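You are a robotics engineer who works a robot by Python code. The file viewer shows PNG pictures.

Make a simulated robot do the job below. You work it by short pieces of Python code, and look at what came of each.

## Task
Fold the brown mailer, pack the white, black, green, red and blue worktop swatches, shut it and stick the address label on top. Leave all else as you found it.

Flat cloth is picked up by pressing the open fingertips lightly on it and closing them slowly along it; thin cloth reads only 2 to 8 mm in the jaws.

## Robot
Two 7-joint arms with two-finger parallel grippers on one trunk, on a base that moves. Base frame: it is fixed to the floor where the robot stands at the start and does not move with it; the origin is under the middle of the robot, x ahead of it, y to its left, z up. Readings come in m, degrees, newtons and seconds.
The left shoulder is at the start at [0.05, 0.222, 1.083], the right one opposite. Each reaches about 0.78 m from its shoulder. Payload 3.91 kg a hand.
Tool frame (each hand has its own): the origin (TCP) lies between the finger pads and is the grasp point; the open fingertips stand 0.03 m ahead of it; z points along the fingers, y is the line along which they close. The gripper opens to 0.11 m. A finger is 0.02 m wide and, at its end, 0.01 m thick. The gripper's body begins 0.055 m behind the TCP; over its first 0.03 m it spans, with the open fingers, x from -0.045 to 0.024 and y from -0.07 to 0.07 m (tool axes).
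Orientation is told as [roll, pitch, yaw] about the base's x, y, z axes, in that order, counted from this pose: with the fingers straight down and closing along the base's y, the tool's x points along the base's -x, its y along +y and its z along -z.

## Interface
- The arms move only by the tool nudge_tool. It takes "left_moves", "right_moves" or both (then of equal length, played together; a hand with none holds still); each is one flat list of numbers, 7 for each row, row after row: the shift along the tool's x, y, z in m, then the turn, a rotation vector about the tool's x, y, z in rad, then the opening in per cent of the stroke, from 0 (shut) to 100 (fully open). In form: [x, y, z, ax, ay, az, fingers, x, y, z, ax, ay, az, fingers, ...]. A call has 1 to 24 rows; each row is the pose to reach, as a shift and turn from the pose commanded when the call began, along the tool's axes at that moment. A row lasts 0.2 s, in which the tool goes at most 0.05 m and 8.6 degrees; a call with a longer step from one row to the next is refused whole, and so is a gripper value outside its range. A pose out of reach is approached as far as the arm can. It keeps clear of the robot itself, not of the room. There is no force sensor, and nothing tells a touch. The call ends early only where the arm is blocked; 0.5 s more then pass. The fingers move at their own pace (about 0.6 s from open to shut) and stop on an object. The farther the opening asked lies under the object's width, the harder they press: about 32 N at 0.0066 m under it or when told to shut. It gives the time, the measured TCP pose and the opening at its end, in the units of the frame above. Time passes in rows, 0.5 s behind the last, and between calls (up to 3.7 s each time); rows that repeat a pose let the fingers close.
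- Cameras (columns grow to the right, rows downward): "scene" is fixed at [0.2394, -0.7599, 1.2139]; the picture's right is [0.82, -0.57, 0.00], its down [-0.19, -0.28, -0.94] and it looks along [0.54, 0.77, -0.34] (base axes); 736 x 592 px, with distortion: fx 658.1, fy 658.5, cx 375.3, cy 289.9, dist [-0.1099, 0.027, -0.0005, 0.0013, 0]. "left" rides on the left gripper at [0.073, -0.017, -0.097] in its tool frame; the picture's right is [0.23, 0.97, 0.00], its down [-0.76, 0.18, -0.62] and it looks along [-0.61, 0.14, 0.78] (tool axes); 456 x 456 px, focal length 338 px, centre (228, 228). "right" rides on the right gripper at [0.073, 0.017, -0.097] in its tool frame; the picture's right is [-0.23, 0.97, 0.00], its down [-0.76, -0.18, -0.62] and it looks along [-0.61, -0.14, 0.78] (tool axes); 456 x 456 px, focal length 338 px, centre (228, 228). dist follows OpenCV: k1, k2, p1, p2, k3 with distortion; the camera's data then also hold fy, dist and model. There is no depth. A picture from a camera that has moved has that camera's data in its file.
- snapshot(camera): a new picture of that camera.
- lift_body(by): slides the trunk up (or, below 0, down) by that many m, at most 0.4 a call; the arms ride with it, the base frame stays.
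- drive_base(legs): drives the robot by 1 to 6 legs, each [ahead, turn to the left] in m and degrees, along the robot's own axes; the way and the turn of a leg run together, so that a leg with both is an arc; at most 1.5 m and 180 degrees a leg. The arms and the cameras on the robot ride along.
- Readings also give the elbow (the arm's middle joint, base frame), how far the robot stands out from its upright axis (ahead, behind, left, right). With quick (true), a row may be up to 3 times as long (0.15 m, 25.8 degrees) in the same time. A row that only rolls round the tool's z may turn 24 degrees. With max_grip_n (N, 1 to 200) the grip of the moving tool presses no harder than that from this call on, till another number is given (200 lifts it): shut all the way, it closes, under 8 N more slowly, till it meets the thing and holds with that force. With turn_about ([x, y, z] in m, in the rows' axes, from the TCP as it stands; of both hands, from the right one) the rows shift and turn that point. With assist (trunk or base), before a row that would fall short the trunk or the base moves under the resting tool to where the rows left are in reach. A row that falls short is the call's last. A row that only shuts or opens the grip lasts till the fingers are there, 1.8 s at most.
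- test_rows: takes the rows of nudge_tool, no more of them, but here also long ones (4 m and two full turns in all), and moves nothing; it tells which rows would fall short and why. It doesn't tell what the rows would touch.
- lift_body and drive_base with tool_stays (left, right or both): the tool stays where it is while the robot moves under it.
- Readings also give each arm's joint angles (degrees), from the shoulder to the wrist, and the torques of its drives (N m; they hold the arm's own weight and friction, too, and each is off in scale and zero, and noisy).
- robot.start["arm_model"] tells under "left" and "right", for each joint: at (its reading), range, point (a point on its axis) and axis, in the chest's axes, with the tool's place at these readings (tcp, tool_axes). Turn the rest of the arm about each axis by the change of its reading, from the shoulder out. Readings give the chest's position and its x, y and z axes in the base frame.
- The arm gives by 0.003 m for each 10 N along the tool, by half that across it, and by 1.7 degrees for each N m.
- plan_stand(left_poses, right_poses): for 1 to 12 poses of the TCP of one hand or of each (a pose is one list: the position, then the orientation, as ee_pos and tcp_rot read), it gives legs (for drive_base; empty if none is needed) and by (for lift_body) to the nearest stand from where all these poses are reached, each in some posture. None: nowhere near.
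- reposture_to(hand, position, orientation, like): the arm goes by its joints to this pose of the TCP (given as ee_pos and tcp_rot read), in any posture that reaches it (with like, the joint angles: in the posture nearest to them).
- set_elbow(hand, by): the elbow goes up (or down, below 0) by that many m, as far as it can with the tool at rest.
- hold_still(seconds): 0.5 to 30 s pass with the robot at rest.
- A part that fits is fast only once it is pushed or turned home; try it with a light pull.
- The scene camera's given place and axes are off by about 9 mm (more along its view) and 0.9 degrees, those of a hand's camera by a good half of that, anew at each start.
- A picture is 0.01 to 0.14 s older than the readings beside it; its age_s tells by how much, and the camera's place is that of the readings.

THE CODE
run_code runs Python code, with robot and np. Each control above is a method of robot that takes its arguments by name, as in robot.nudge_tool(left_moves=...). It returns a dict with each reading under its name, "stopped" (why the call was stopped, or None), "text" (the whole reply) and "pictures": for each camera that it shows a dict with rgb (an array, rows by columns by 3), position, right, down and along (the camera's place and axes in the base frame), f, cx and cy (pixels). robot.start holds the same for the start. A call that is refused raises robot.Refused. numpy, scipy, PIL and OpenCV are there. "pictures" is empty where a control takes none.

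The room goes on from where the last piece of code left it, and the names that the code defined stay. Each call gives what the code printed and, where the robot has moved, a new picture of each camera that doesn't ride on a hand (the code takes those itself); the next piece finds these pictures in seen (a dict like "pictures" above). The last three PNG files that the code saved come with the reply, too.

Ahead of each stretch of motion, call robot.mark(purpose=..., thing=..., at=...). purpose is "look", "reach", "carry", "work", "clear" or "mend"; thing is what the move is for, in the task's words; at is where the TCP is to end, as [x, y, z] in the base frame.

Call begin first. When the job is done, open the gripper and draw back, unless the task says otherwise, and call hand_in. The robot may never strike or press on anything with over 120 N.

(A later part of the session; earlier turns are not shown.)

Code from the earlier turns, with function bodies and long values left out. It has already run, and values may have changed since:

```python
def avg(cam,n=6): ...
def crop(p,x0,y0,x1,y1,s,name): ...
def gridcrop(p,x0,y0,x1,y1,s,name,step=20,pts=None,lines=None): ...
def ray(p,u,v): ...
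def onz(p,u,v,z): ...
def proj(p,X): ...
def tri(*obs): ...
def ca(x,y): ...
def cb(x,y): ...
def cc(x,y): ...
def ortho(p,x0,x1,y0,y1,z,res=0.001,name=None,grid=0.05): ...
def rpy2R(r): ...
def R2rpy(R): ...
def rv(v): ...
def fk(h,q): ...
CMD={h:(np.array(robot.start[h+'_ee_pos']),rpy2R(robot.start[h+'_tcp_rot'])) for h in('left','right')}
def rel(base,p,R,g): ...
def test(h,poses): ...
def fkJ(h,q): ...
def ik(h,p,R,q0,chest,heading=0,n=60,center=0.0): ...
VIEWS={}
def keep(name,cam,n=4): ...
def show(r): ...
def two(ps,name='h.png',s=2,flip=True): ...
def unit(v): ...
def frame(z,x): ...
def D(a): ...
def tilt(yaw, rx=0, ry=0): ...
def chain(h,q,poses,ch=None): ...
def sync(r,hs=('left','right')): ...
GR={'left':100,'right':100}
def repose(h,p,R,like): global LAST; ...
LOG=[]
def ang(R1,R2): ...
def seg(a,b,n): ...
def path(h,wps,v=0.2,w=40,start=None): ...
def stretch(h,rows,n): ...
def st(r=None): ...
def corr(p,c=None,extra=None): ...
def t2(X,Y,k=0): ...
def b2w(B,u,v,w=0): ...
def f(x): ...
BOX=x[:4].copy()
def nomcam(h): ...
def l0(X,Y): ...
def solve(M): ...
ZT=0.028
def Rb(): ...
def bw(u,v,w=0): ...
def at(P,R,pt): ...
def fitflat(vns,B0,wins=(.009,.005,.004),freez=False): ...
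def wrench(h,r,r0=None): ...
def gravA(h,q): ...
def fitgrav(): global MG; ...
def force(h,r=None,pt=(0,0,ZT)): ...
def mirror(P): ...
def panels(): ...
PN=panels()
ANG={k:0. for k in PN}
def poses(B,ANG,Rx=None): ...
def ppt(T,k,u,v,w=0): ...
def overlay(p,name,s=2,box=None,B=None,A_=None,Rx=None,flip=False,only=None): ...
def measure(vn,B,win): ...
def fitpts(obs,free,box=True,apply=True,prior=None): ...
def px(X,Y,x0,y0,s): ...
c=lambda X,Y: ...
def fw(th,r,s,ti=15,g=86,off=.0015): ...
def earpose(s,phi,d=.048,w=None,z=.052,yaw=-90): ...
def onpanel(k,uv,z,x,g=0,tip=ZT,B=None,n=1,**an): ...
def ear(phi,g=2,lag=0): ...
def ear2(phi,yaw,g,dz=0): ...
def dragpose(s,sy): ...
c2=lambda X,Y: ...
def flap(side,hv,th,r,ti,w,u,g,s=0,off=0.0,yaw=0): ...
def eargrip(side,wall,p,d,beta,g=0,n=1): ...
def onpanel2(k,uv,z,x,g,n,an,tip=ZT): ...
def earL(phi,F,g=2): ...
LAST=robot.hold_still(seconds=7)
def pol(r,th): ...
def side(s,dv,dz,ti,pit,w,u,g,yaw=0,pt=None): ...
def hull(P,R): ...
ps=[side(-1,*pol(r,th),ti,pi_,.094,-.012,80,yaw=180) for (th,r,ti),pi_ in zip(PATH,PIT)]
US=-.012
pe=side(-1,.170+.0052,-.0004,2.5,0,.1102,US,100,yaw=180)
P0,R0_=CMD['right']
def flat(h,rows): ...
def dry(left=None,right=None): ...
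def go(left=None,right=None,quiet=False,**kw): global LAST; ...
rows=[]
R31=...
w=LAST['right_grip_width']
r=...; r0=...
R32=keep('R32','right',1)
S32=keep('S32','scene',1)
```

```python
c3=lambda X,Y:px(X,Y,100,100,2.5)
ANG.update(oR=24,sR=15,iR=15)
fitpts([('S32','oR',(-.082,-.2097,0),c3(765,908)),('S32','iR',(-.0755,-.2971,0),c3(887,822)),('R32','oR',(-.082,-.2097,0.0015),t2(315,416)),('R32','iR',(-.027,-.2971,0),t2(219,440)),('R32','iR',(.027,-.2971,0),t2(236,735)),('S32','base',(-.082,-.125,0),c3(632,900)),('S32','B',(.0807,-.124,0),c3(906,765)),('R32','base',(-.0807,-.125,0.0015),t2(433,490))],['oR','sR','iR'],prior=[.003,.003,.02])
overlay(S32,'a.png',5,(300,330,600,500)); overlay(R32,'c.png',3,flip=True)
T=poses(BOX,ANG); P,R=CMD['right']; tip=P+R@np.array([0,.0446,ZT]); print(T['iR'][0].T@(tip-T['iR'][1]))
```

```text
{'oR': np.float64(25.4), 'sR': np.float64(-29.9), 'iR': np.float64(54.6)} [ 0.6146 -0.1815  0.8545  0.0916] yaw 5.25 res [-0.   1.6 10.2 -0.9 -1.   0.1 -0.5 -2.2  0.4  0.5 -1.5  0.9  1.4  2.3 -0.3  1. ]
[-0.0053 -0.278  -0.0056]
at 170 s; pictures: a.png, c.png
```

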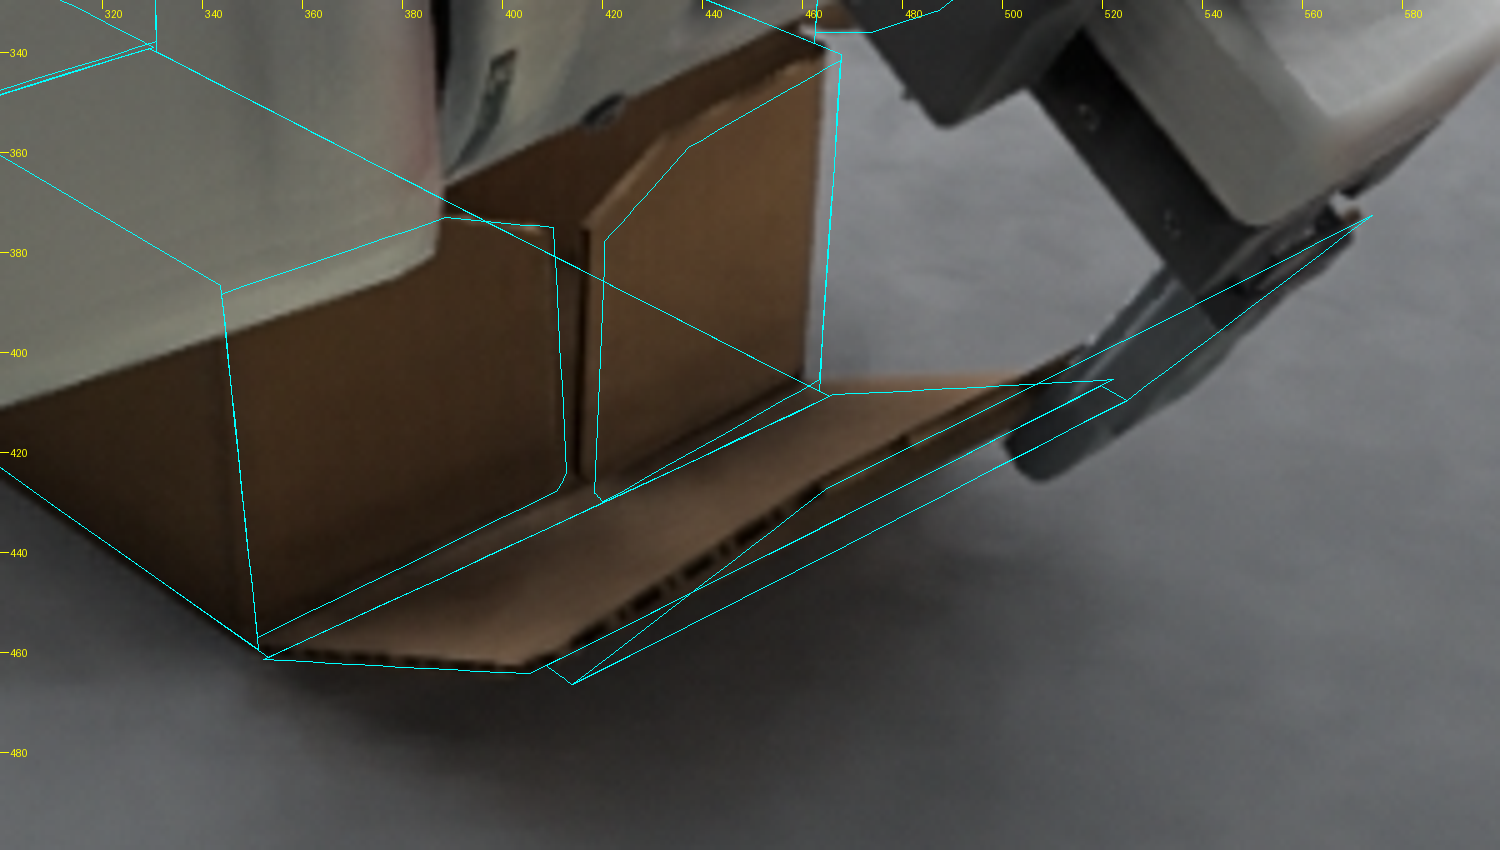

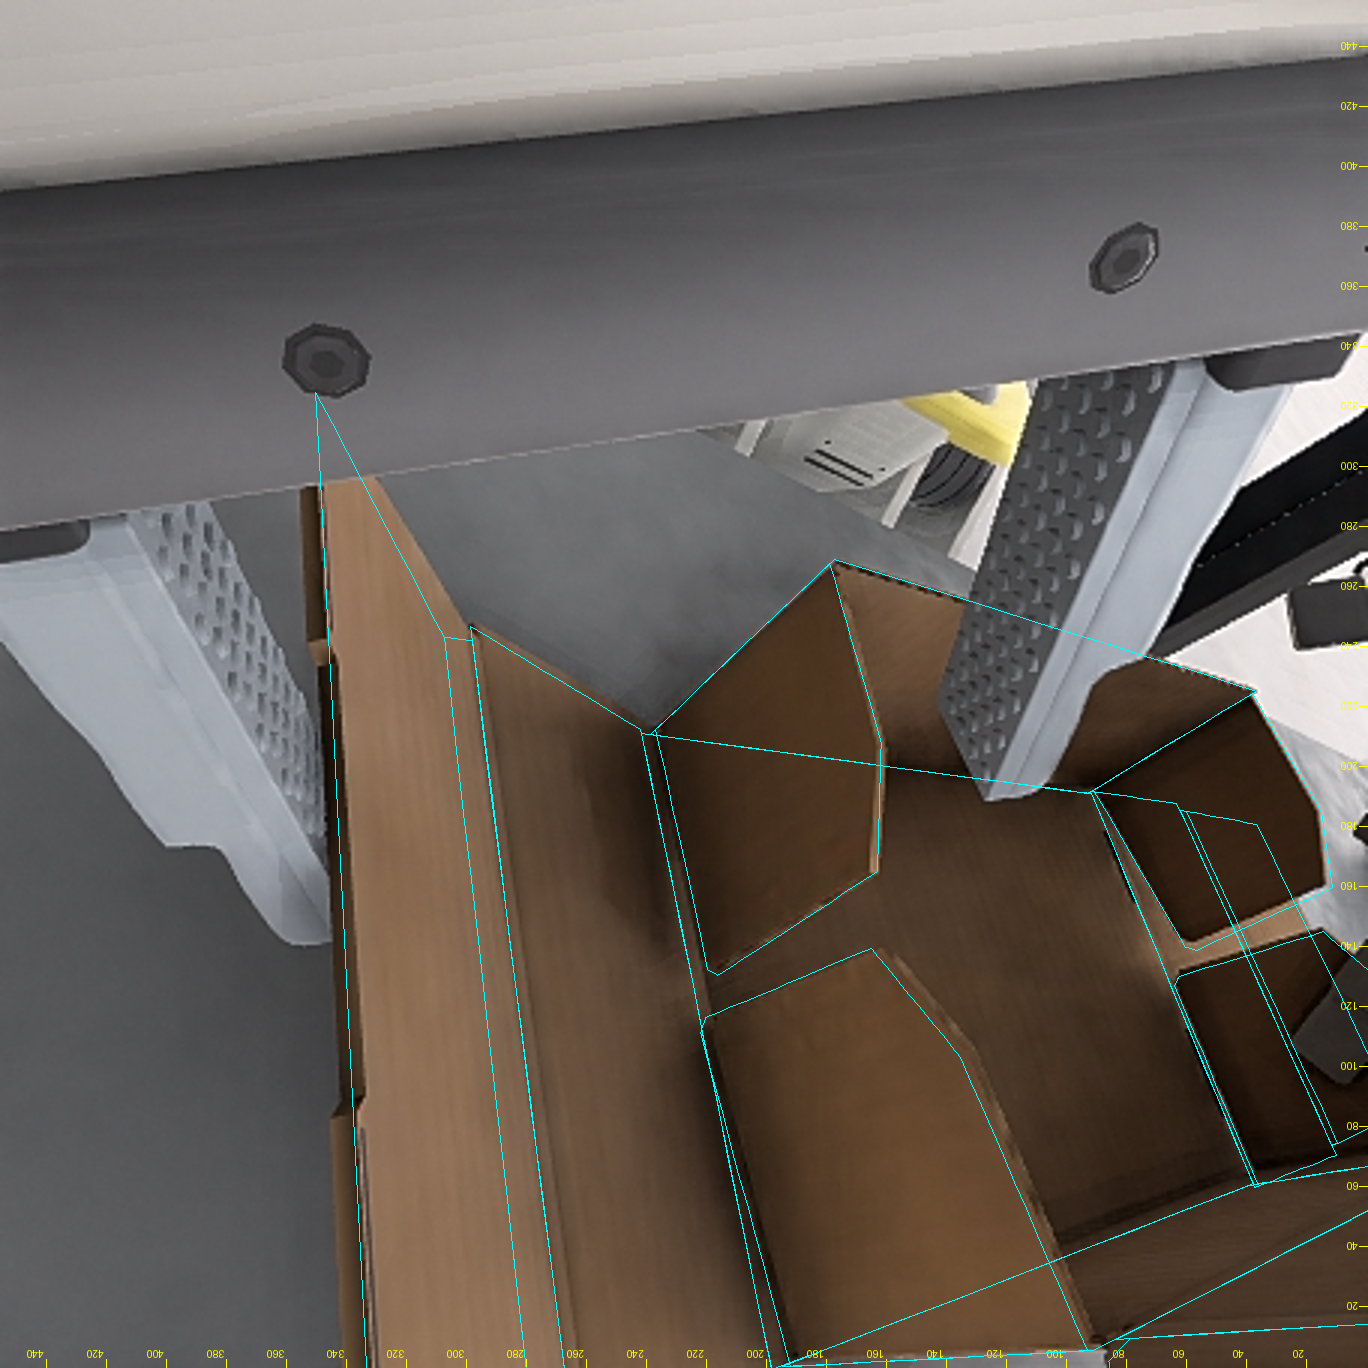

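```python
BOX[:]=[0.6135,-0.1800,0.8545,0.103]
W_=.0885
r=path('right',[side(-1,*pol(rr,th),ti,pi_,W_,US,80,yaw=180) for th,rr,ti,pi_ in((37,.141,35,13),(44,.130,34,15),(53,.120,31,16),(63,.114,26,16),(73,.111,20,16),(82,.110,14,16),(89,.110,9,16))])
if 'short' not in dry(right=r):
    go(right=r); print(force('left'),force('right',pt=(0,.044,ZT)))
R33=keep('R33','right',1); S33=keep('S33','scene',1); ANG.update(oR=82,sR=15,iR=10)
overlay(S33,'a.png',2.5,(100,100,700,592)); overlay(R33,'c.png',2,flip=True)
```

```text
dry 7 rows: every row is in reach
left [0.634, -0.0529, 0.9221] [-0.2, -32.1, 7.0] w 0.0021 err mm [ 0.8 -1.5  4.5] deg [-0.1 -0.6  0. ] q [111, 0, -110, 101, 76, -77, 110] tq [8.62, -0.17, 2.75, -1.53, 0.32, 0.78, 0.15]
right [0.6007, -0.2695, 0.9937] [-9.3, 16.2, -176.8] w 0.088 err mm [-2.4  1.7 -1.3] deg [-0.  -0.4 -0.1] q [111, 73, -95, 120, -82, 82, 43] tq [7.07, -2.77, 5.59, -1.15, 0.18, -0.42, -0.18]
t 172.3 chest [0.1983, 0.0001, 1.0844]
[  1.1  -2.8 -11.4] [ 0.9  1.  -0.4]
at 172 s; pictures: scene, a.png, c.png
```

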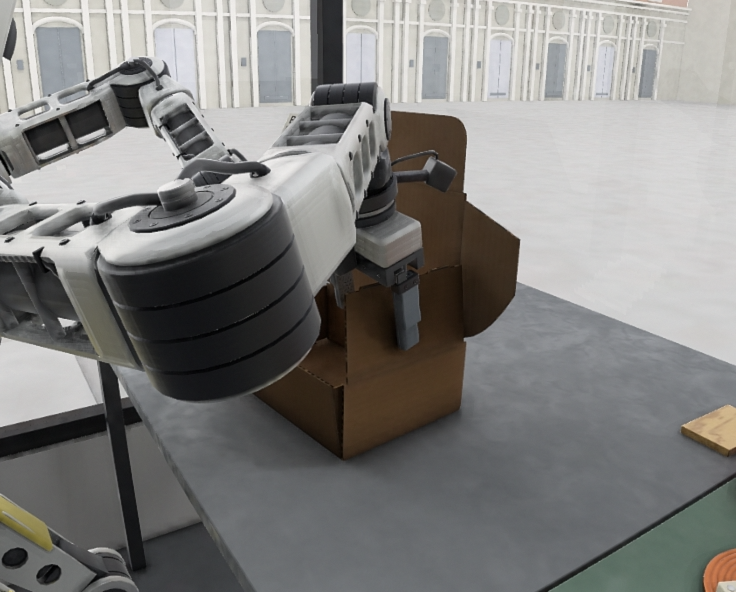

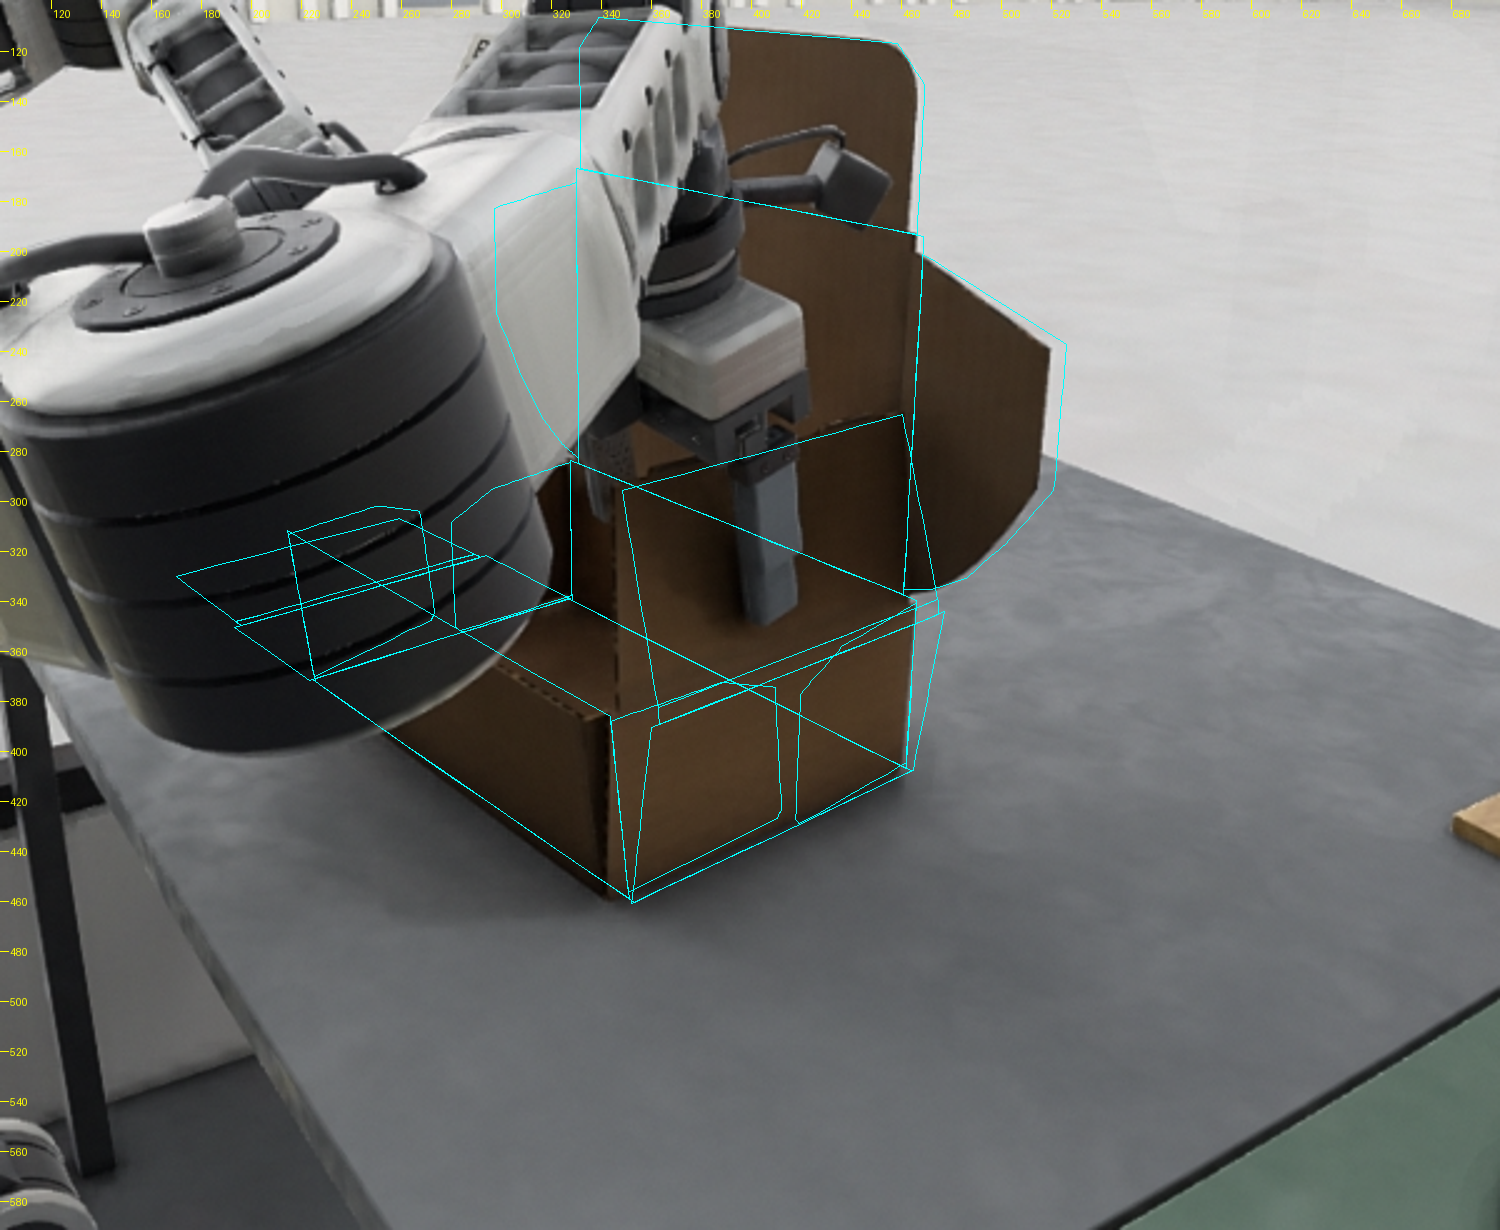

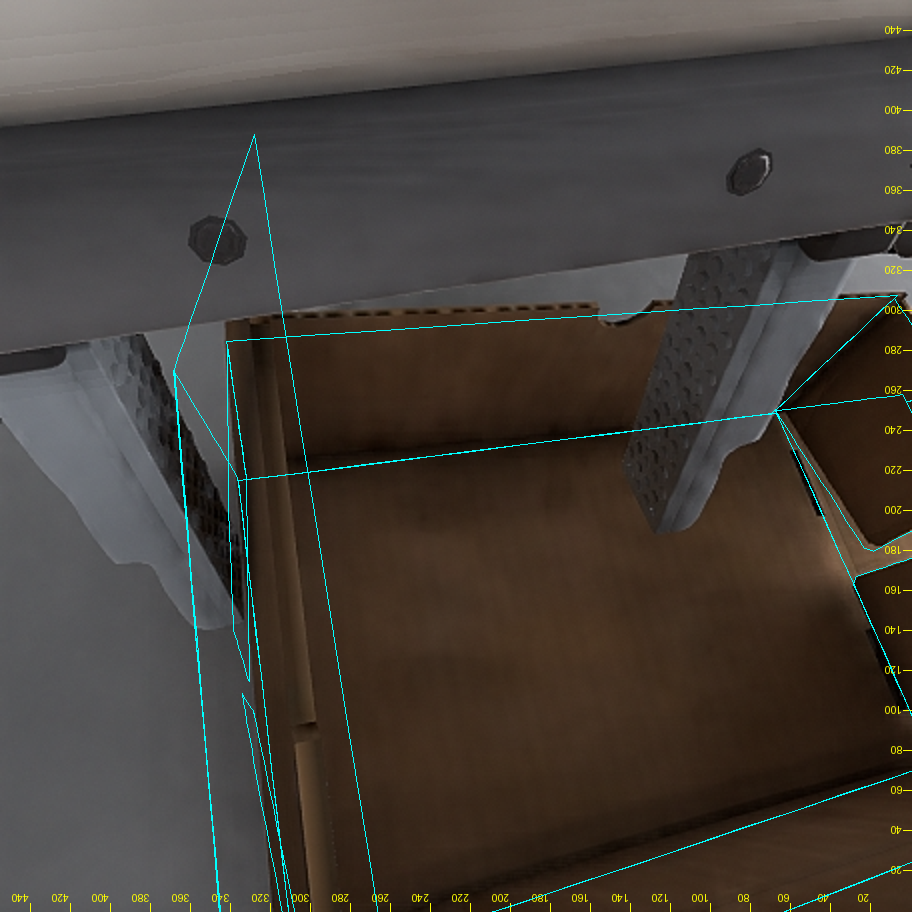

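```python
ANG.update(oR=88,sR=5,iR=5)
fitpts([('S33','oR',(-.082,-.1272,-.0015),c3(613,898)),('S33','oR',(.082,-.1272,-.0015),c3(905,768)),('S33','oR',(-.082,-.2097,-.0015),c3(611,716)),('S33','oR',(.082,-.2097,-.0015),c3(915,606)),('S33','dR',(.291,-.1903,0),c3(1050,348)),('S33','iR',(-.0755,-.2971,0),c3(614,484)),('S33','iR',(.0755,-.2971,0),c3(903,415)),('R33','base',(-.0807,.124,0),t2(777,411)),('R33','F',(-.1639,-.011,0),t2(598,305)),('R33','F',(-.1639,.011,0),t2(653,301)),('R33','iR',(.027,-.2971,0),t2(304,724)),('S33','F',(-.1639,-.124,0),c3(594,716))],['oR','iR','F','B'],prior=[.005,.005,.05])
overlay(S33,'a.png',4,(250,200,560,480)); overlay(R33,'c.png',2,flip=True)
T=poses(BOX,ANG); P,R=CMD['right']; tip=P+R@np.array([0,.044,ZT]); print(T['iR'][0].T@(tip-T['iR'][1]), hull(P,R)[8:11])
```

```text
{'oR': np.float64(89.7), 'iR': np.float64(-0.8), 'F': np.float64(84.8), 'B': np.float64(89.9)} [ 0.6084 -0.1777  0.8545  0.0799] yaw 4.58 res [-0.9  3.7 -1.   3.2 -0.4  0.8 -0.4  0.6 -0.  -0.1 -1.4  1.  -0.4 -1.4 -0.4  0.9  1.3 -0.4 -0.  -1.2  0.  -1.4 -2.3  0.3]
[-0.0041 -0.2354 -0.006 ] [[ 0.0549 -0.1113  0.2704]
 [ 0.0405 -0.107   0.2407]
 [ 0.035  -0.1142  0.2853]]
at 172 s; pictures: a.png, c.png
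```

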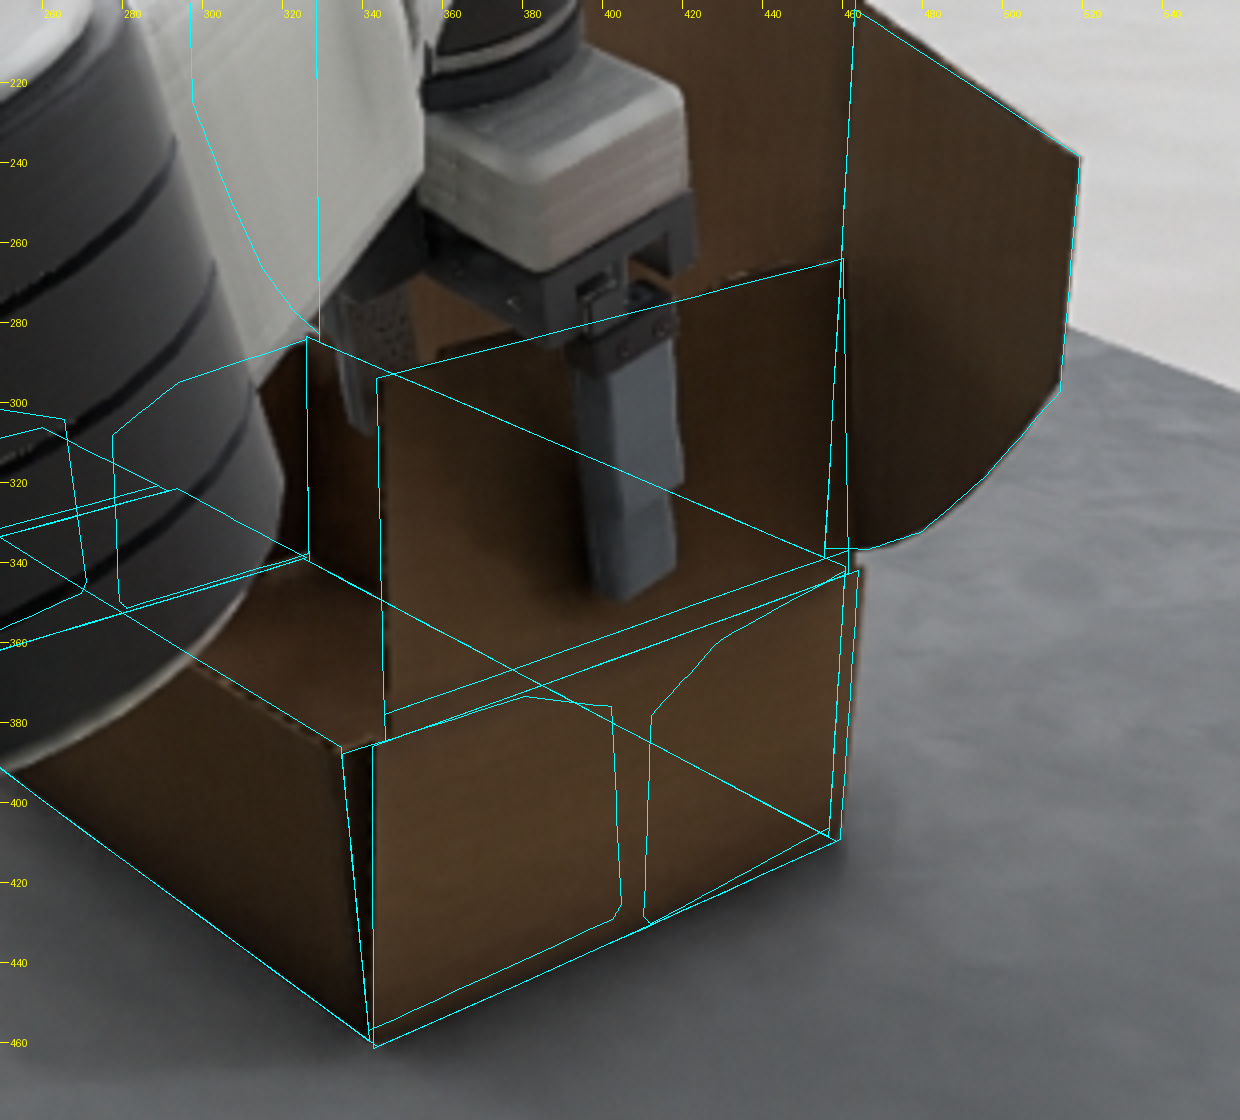

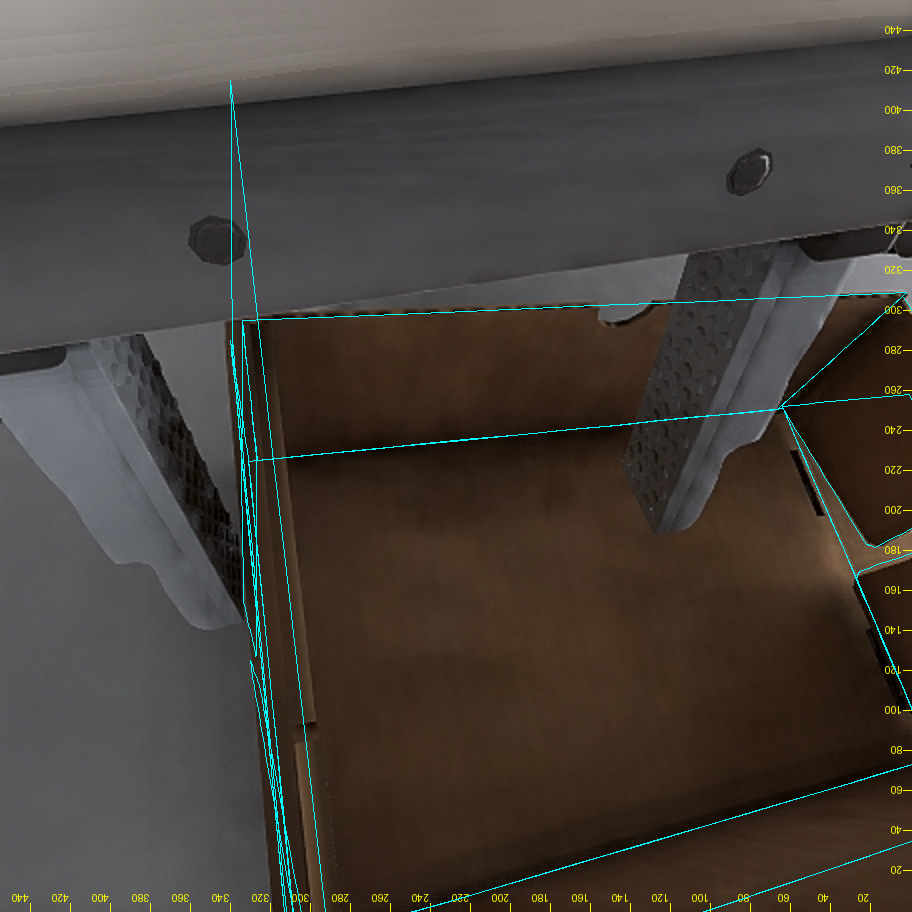

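```python
BOX[1]-=.002
FP=np.array([[x,y,z] for x in(-.0097,.0097) for y,z in((0,0),(.007,0),(.0095,.002),(.0107,.006))])
def roll(s,phi,r,ti,pit,w,u,g,yaw,pen=0.0,hz=.084,pad=None):
    """outer finger on the inner wall's outer face; phi: fold of the inner wall from straight up"""
    R=Rb()@rv([D(-s*ti),0,0])@rv([0,-D(pit),0])@tilt(yaw); sy=s if yaw==0 else -s; f=D(phi)
    e=np.array([0,-s*np.sin(f),np.cos(f)]); n=np.array([0,s*np.cos(f),np.sin(f)]); f1=min(f,np.pi/2)
    T_=np.array([u,s*(.1272-.0067*np.sin(f1)),hz+.0067*np.cos(f1)-.003])
    Q=bw(*(T_+e*(r-.0067)+n*(.0015-pen))); nw=Rb()@n
    V=np.column_stack([FP[:,0],sy*(w/2+FP[:,1]),ZT-FP[:,2]])@R.T
    ref=R@np.array([0,sy*(w/2+.005*min(1,phi/120)),ZT]); P=Q-ref
    return (P+nw*(0-((P+V-Q)@nw).min()),R,g,1)
r=path('right',[roll(-1,ph,rr,ti,16,W_,US+.004,80,180,pen=pn) for ph,rr,ti,pn in((3,.042,9,0),(4,.056,9,0),(15,.056,9,.001),(30,.056,8,.001),(46,.056,7,.001),(62,.057,6,.001),(78,.058,4,.001),(92,.060,2,.001),(104,.062,0,.001))])
print((r[0][0]-CMD['right'][0])@Rb(),hull(*r[-1][:2]).max(0))
if 'short' not in dry(right=r):
    robot.mark(purpose='work',thing='brown mailer',at=r[-1][0].tolist())
    go(right=r); print(force('left'),force('right',pt=(0,.044,ZT)))
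R34=keep('R34','right',1); S34=keep('S34','scene',1); ANG.update(oR=89,sR=90,iR=14)
overlay(S34,'a.png',4,(250,200,560,480)); overlay(R34,'c.png',2,flip=True)
```

```text
[-0.0031  0.0032  0.0161] [0.0515 0.0526 0.3044]
dry 9 rows: every row is in reach
left [0.634, -0.053, 0.922] [-0.1, -32.3, 7.0] w 0.0021 err mm [ 0.8 -1.6  4.4] deg [ 0.  -0.8  0.1] q [111, 0, -109, 101, 76, -77, 110] tq [8.22, 0.24, 2.38, -1.63, 0.42, 0.87, 0.17]
right [0.5937, -0.1988, 0.9534] [0.4, 16.3, -175.0] w 0.0881 err mm [-0.4 -0.6  0.7] deg [-0.4 -0.3  0.3] q [109, 58, -100, 127, -93, 82, 64] tq [7.7, -2.84, 4.76, -0.49, 0.33, -0.21, -0.11]
t 174.5 chest [0.1983, -0.0004, 1.0812]
[  1.7  -2.9 -12.9] [-0.8  1.5 -1.6]
at 175 s; pictures: scene, a.png, c.png
```

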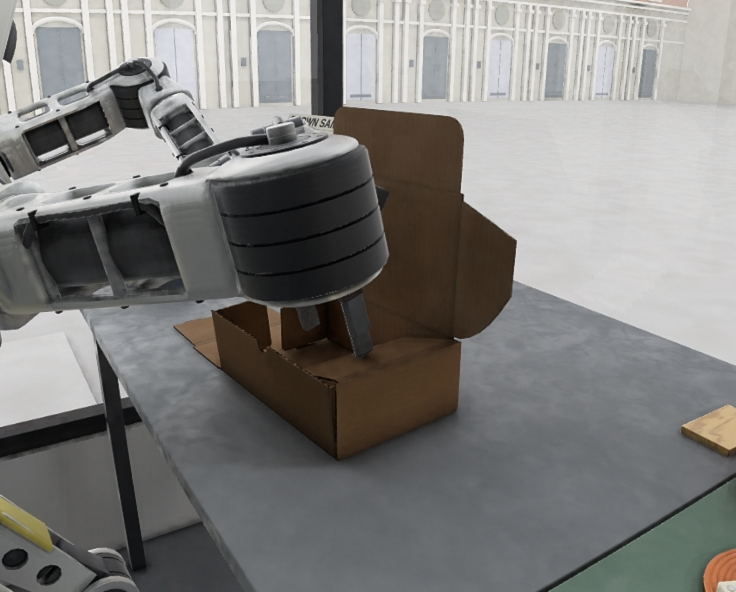

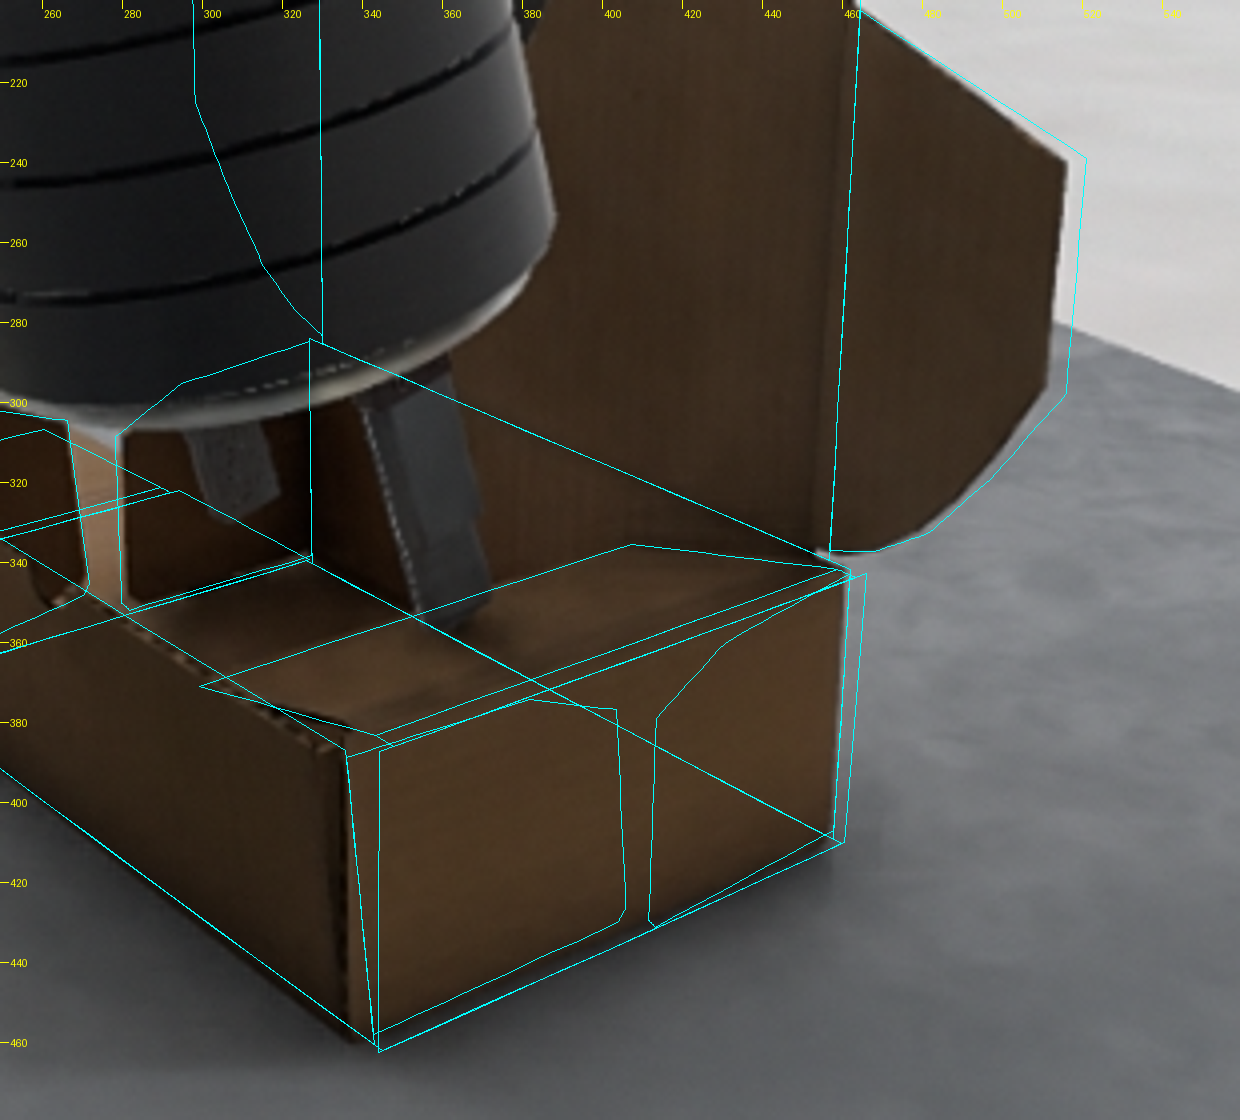

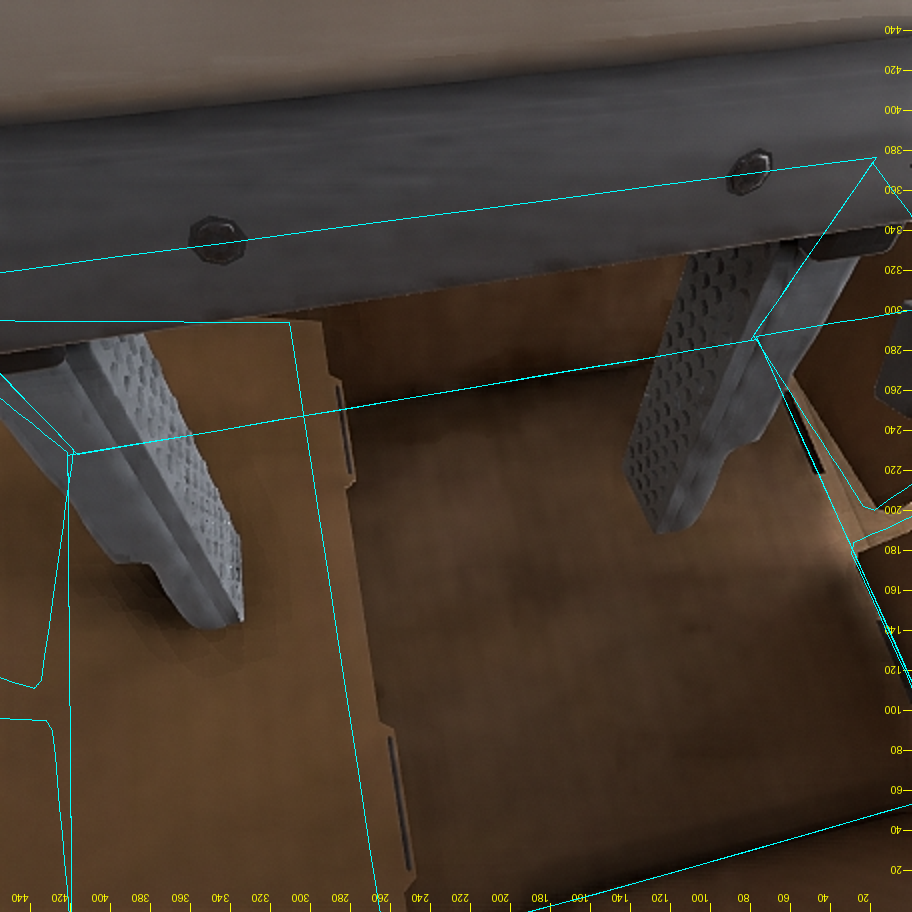

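```python
import inspect
keep('S35','scene',3); keep('R35','right',3); keep('L35','left',3)
obs=[('R34','iR',None,None)]
for k in PN: print(k,PN[k][0],PN[k][1],PN[k][2],np.round(PN[k][3],4).tolist())
overlay(VIEWS['S35'],'a.png',3,(220,130,560,500))
overlay(VIEWS['R35'],'b.png',2,flip=True)
two([VIEWS['L35'],VIEWS['R35']])
st()
```

```text
base None None None [[-0.0807, -0.1272], [-0.0807, 0.1272], [0.0807, 0.1272], [0.0807, -0.1272]]
F base (np.float64(-0.08068182226973408), 0) (-1, 0) [[-0.0807, -0.124], [-0.1639, -0.124], [-0.1639, 0.124], [-0.0807, 0.124]]
B base (np.float64(0.08068182226973408), 0) (1, 0) [[0.0807, -0.124], [0.1633, -0.124], [0.1633, 0.124], [0.0807, 0.124]]
lid B (np.float64(0.16325222698853986), 0) (1, 0) [[0.1633, -0.1162], [0.3214, -0.1162], [0.3214, 0.1162], [0.1633, 0.1162]]
tuck lid (np.float64(0.3214131010398808), 0) (1, 0) [[0.3214, -0.1125], [0.382, -0.1125], [0.397, -0.097], [0.397, 0.097], [0.382, 0.1125], [0.3214, 0.1125]]
eFL F (0, np.float64(0.12402642761782827)) (0, 1) [[-0.0837, 0.124], [-0.0837, 0.1985], [-0.087, 0.2013], [-0.1455, 0.2013], [-0.158, 0.1755], [-0.162, 0.124]]
eBL B (0, np.float64(0.12402642761782827)) (0, 1) [[0.0837, 0.124], [0.0837, 0.1985], [0.087, 0.2013], [0.1455, 0.2013], [0.158, 0.1755], [0.162, 0.124]]
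oL base (0, np.float64(0.12722127839708652)) (0, 1) [[-0.082, 0.1272], [-0.082, 0.2097], [0.082, 0.2097], [0.082, 0.1272]]
sL oL (0, np.float64(0.20966873475348358)) (0, 1) [[-0.078, 0.2097], [-0.078, 0.2164], [0.078, 0.2164], [0.078, 0.2097]]
iL sL (0, np.float64(0.21639885693583472)) (0, 1) [[-0.078, 0.2164], [-0.0755, 0.2971], [0.0755, 0.2971], [0.078, 0.2164]]
dL lid (0, 0.1162) (0, 1) [[0.166, 0.1162], [0.171, 0.132], [0.182, 0.15], [0.203, 0.169], [0.232, 0.1903], [0.291, 0.1903], [0.314, 0.1162]]
eFR F (0, np.float64(-0.12402642761782827)) (0, -1) [[-0.0837, -0.124], [-0.0837, -0.1985], [-0.087, -0.2013], [-0.1455, -0.2013], [-0.158, -0.1755], [-0.162, -0.124]]
eBR B (0, np.float64(-0.12402642761782827)) (0, -1) [[0.0837, -0.124], [0.0837, -0.1985], [0.087, -0.2013], [0.1455, -0.2013], [0.158, -0.1755], [0.162, -0.124]]
oR base (0, np.float64(-0.12722127839708652)) (0, -1) [[-0.082, -0.1272], [-0.082, -0.2097], [0.082, -0.2097], [0.082, -0.1272]]
sR oR (0, np.float64(-0.20966873475348358)) (0, -1) [[-0.078, -0.2097], [-0.078, -0.2164], [0.078, -0.2164], [0.078, -0.2097]]
iR sR (0, np.float64(-0.21639885693583472)) (0, -1) [[-0.078, -0.2164], [-0.0755, -0.2971], [0.0755, -0.2971], [0.078, -0.2164]]
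dR lid (0, -0.1162) (0, -1) [[0.166, -0.1162], [0.171, -0.132], [0.182, -0.15], [0.203, -0.169], [0.232, -0.1903], [0.291, -0.1903], [0.314, -0.1162]]
left [0.634, -0.053, 0.922] [-0.1, -32.3, 7.0] w 0.0021 err mm [ 0.8 -1.6  4.4] deg [ 0.  -0.8  0.1] q [111, 0, -109, 101, 76, -77, 110] tq [8.22, 0.24, 2.38, -1.63, 0.42, 0.87, 0.17]
right [0.5937, -0.1988, 0.9534] [0.4, 16.3, -175.0] w 0.0881 err mm [-0.4 -0.6  0.7] deg [-0.4 -0.3  0.3] q [109, 58, -100, 127, -93, 82, 64] tq [7.7, -2.84, 4.76, -0.49, 0.33, -0.21, -0.11]
t 174.5 chest [0.1983, -0.0004, 1.0812]
at 175 s; pictures: a.png, b.png, h.png
```

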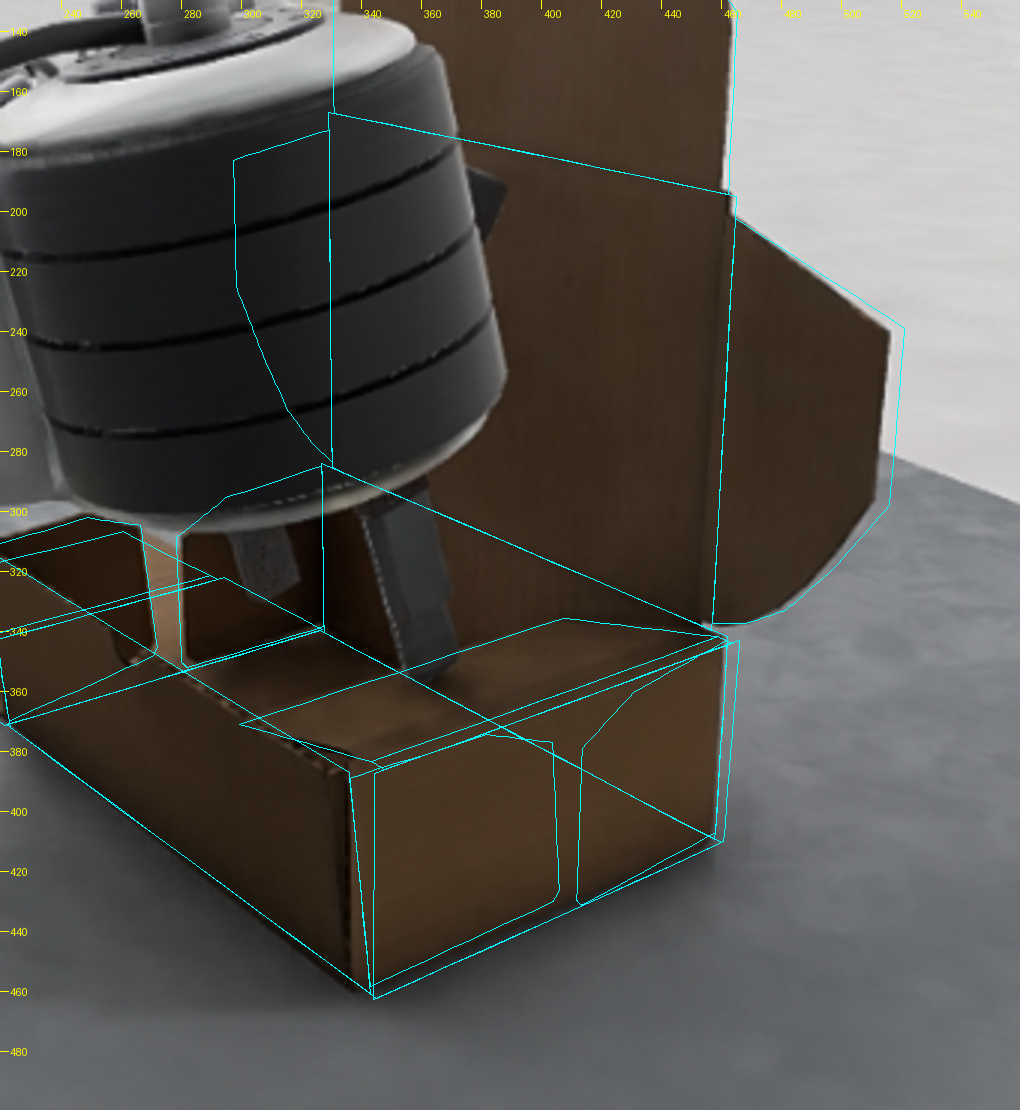

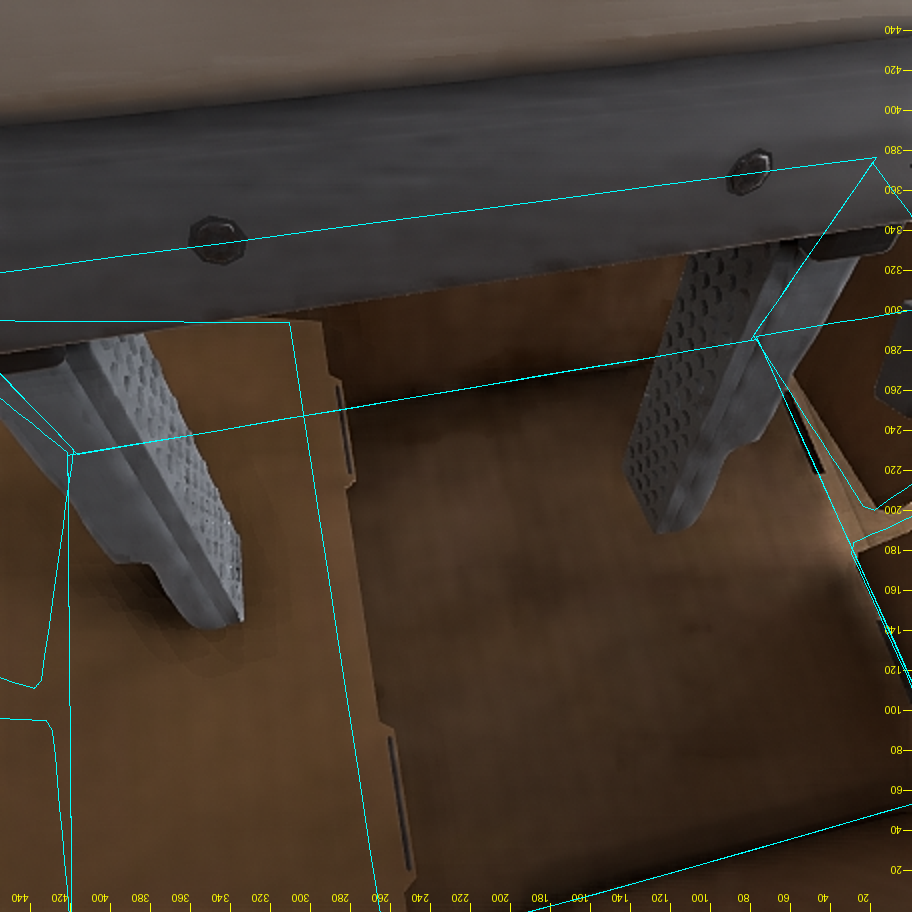

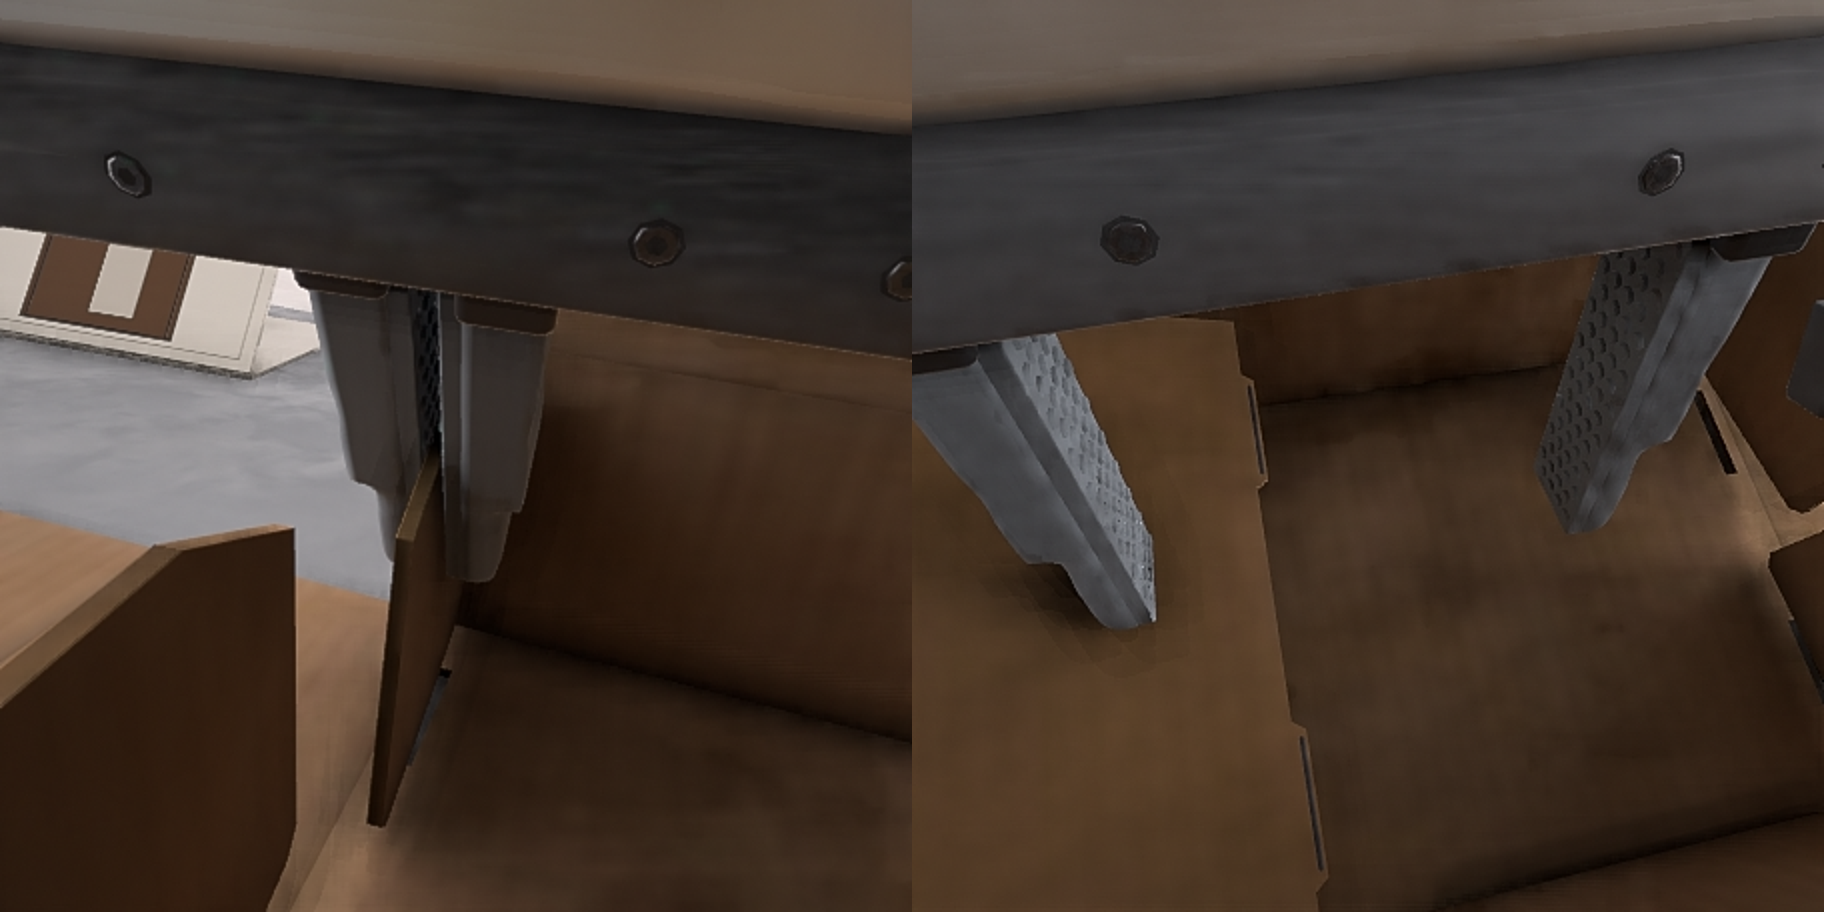

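```python
obs=[('S35','base',(-.0807,-.1272-.001,-.003),px(354,1042,250,200,4)),
('S35','base',(.0807,-.1272-.001,-.003),px(832,838,250,200,4)),
('S35','dR',(.291,-.1903,0),px(1066,162,250,200,4)),
('S35','dR',(.314,-.1162,0),px(731,212,220,130,3)),
('R35','iR',(-.0755,-.2971,-.003),t2(321,322)),
('R35','iR',(-.027,-.2971,-.003),t2(346,488)),
('R35','iR',(.027,-.2971,-.003),t2(380,722)),
]
fitpts(obs,['iR','B','oR'],apply=False)
fitpts(obs,['iR','B'],apply=True)
overlay(VIEWS['S35'],'a.png',3,(220,130,560,500))
overlay(VIEWS['R35'],'b.png',2,flip=True)
overlay(VIEWS['L35'],'c.png',2,flip=True)
```

```text
{'iR': np.float64(18.6), 'B': np.float64(88.6), 'oR': np.float64(88.7)} [ 0.6079 -0.1721  0.8545  0.0592] yaw 3.39 res [-0.2  1.9 -2.6  2.9  0.8 -2.3 -0.8  0.8 -0.   0.2  0.1 -0.2 -0.2 -0.4]
{'iR': np.float64(18.3), 'B': np.float64(88.7)} [ 0.6079 -0.1725  0.8545  0.0586] yaw 3.35 res [-0.   2.2 -2.3  3.1  0.8 -2.1 -0.8  0.9 -0.1  0.2  0.1 -0.2 -0.2 -0.4]
at 175 s; pictures: a.png, b.png, c.png
```

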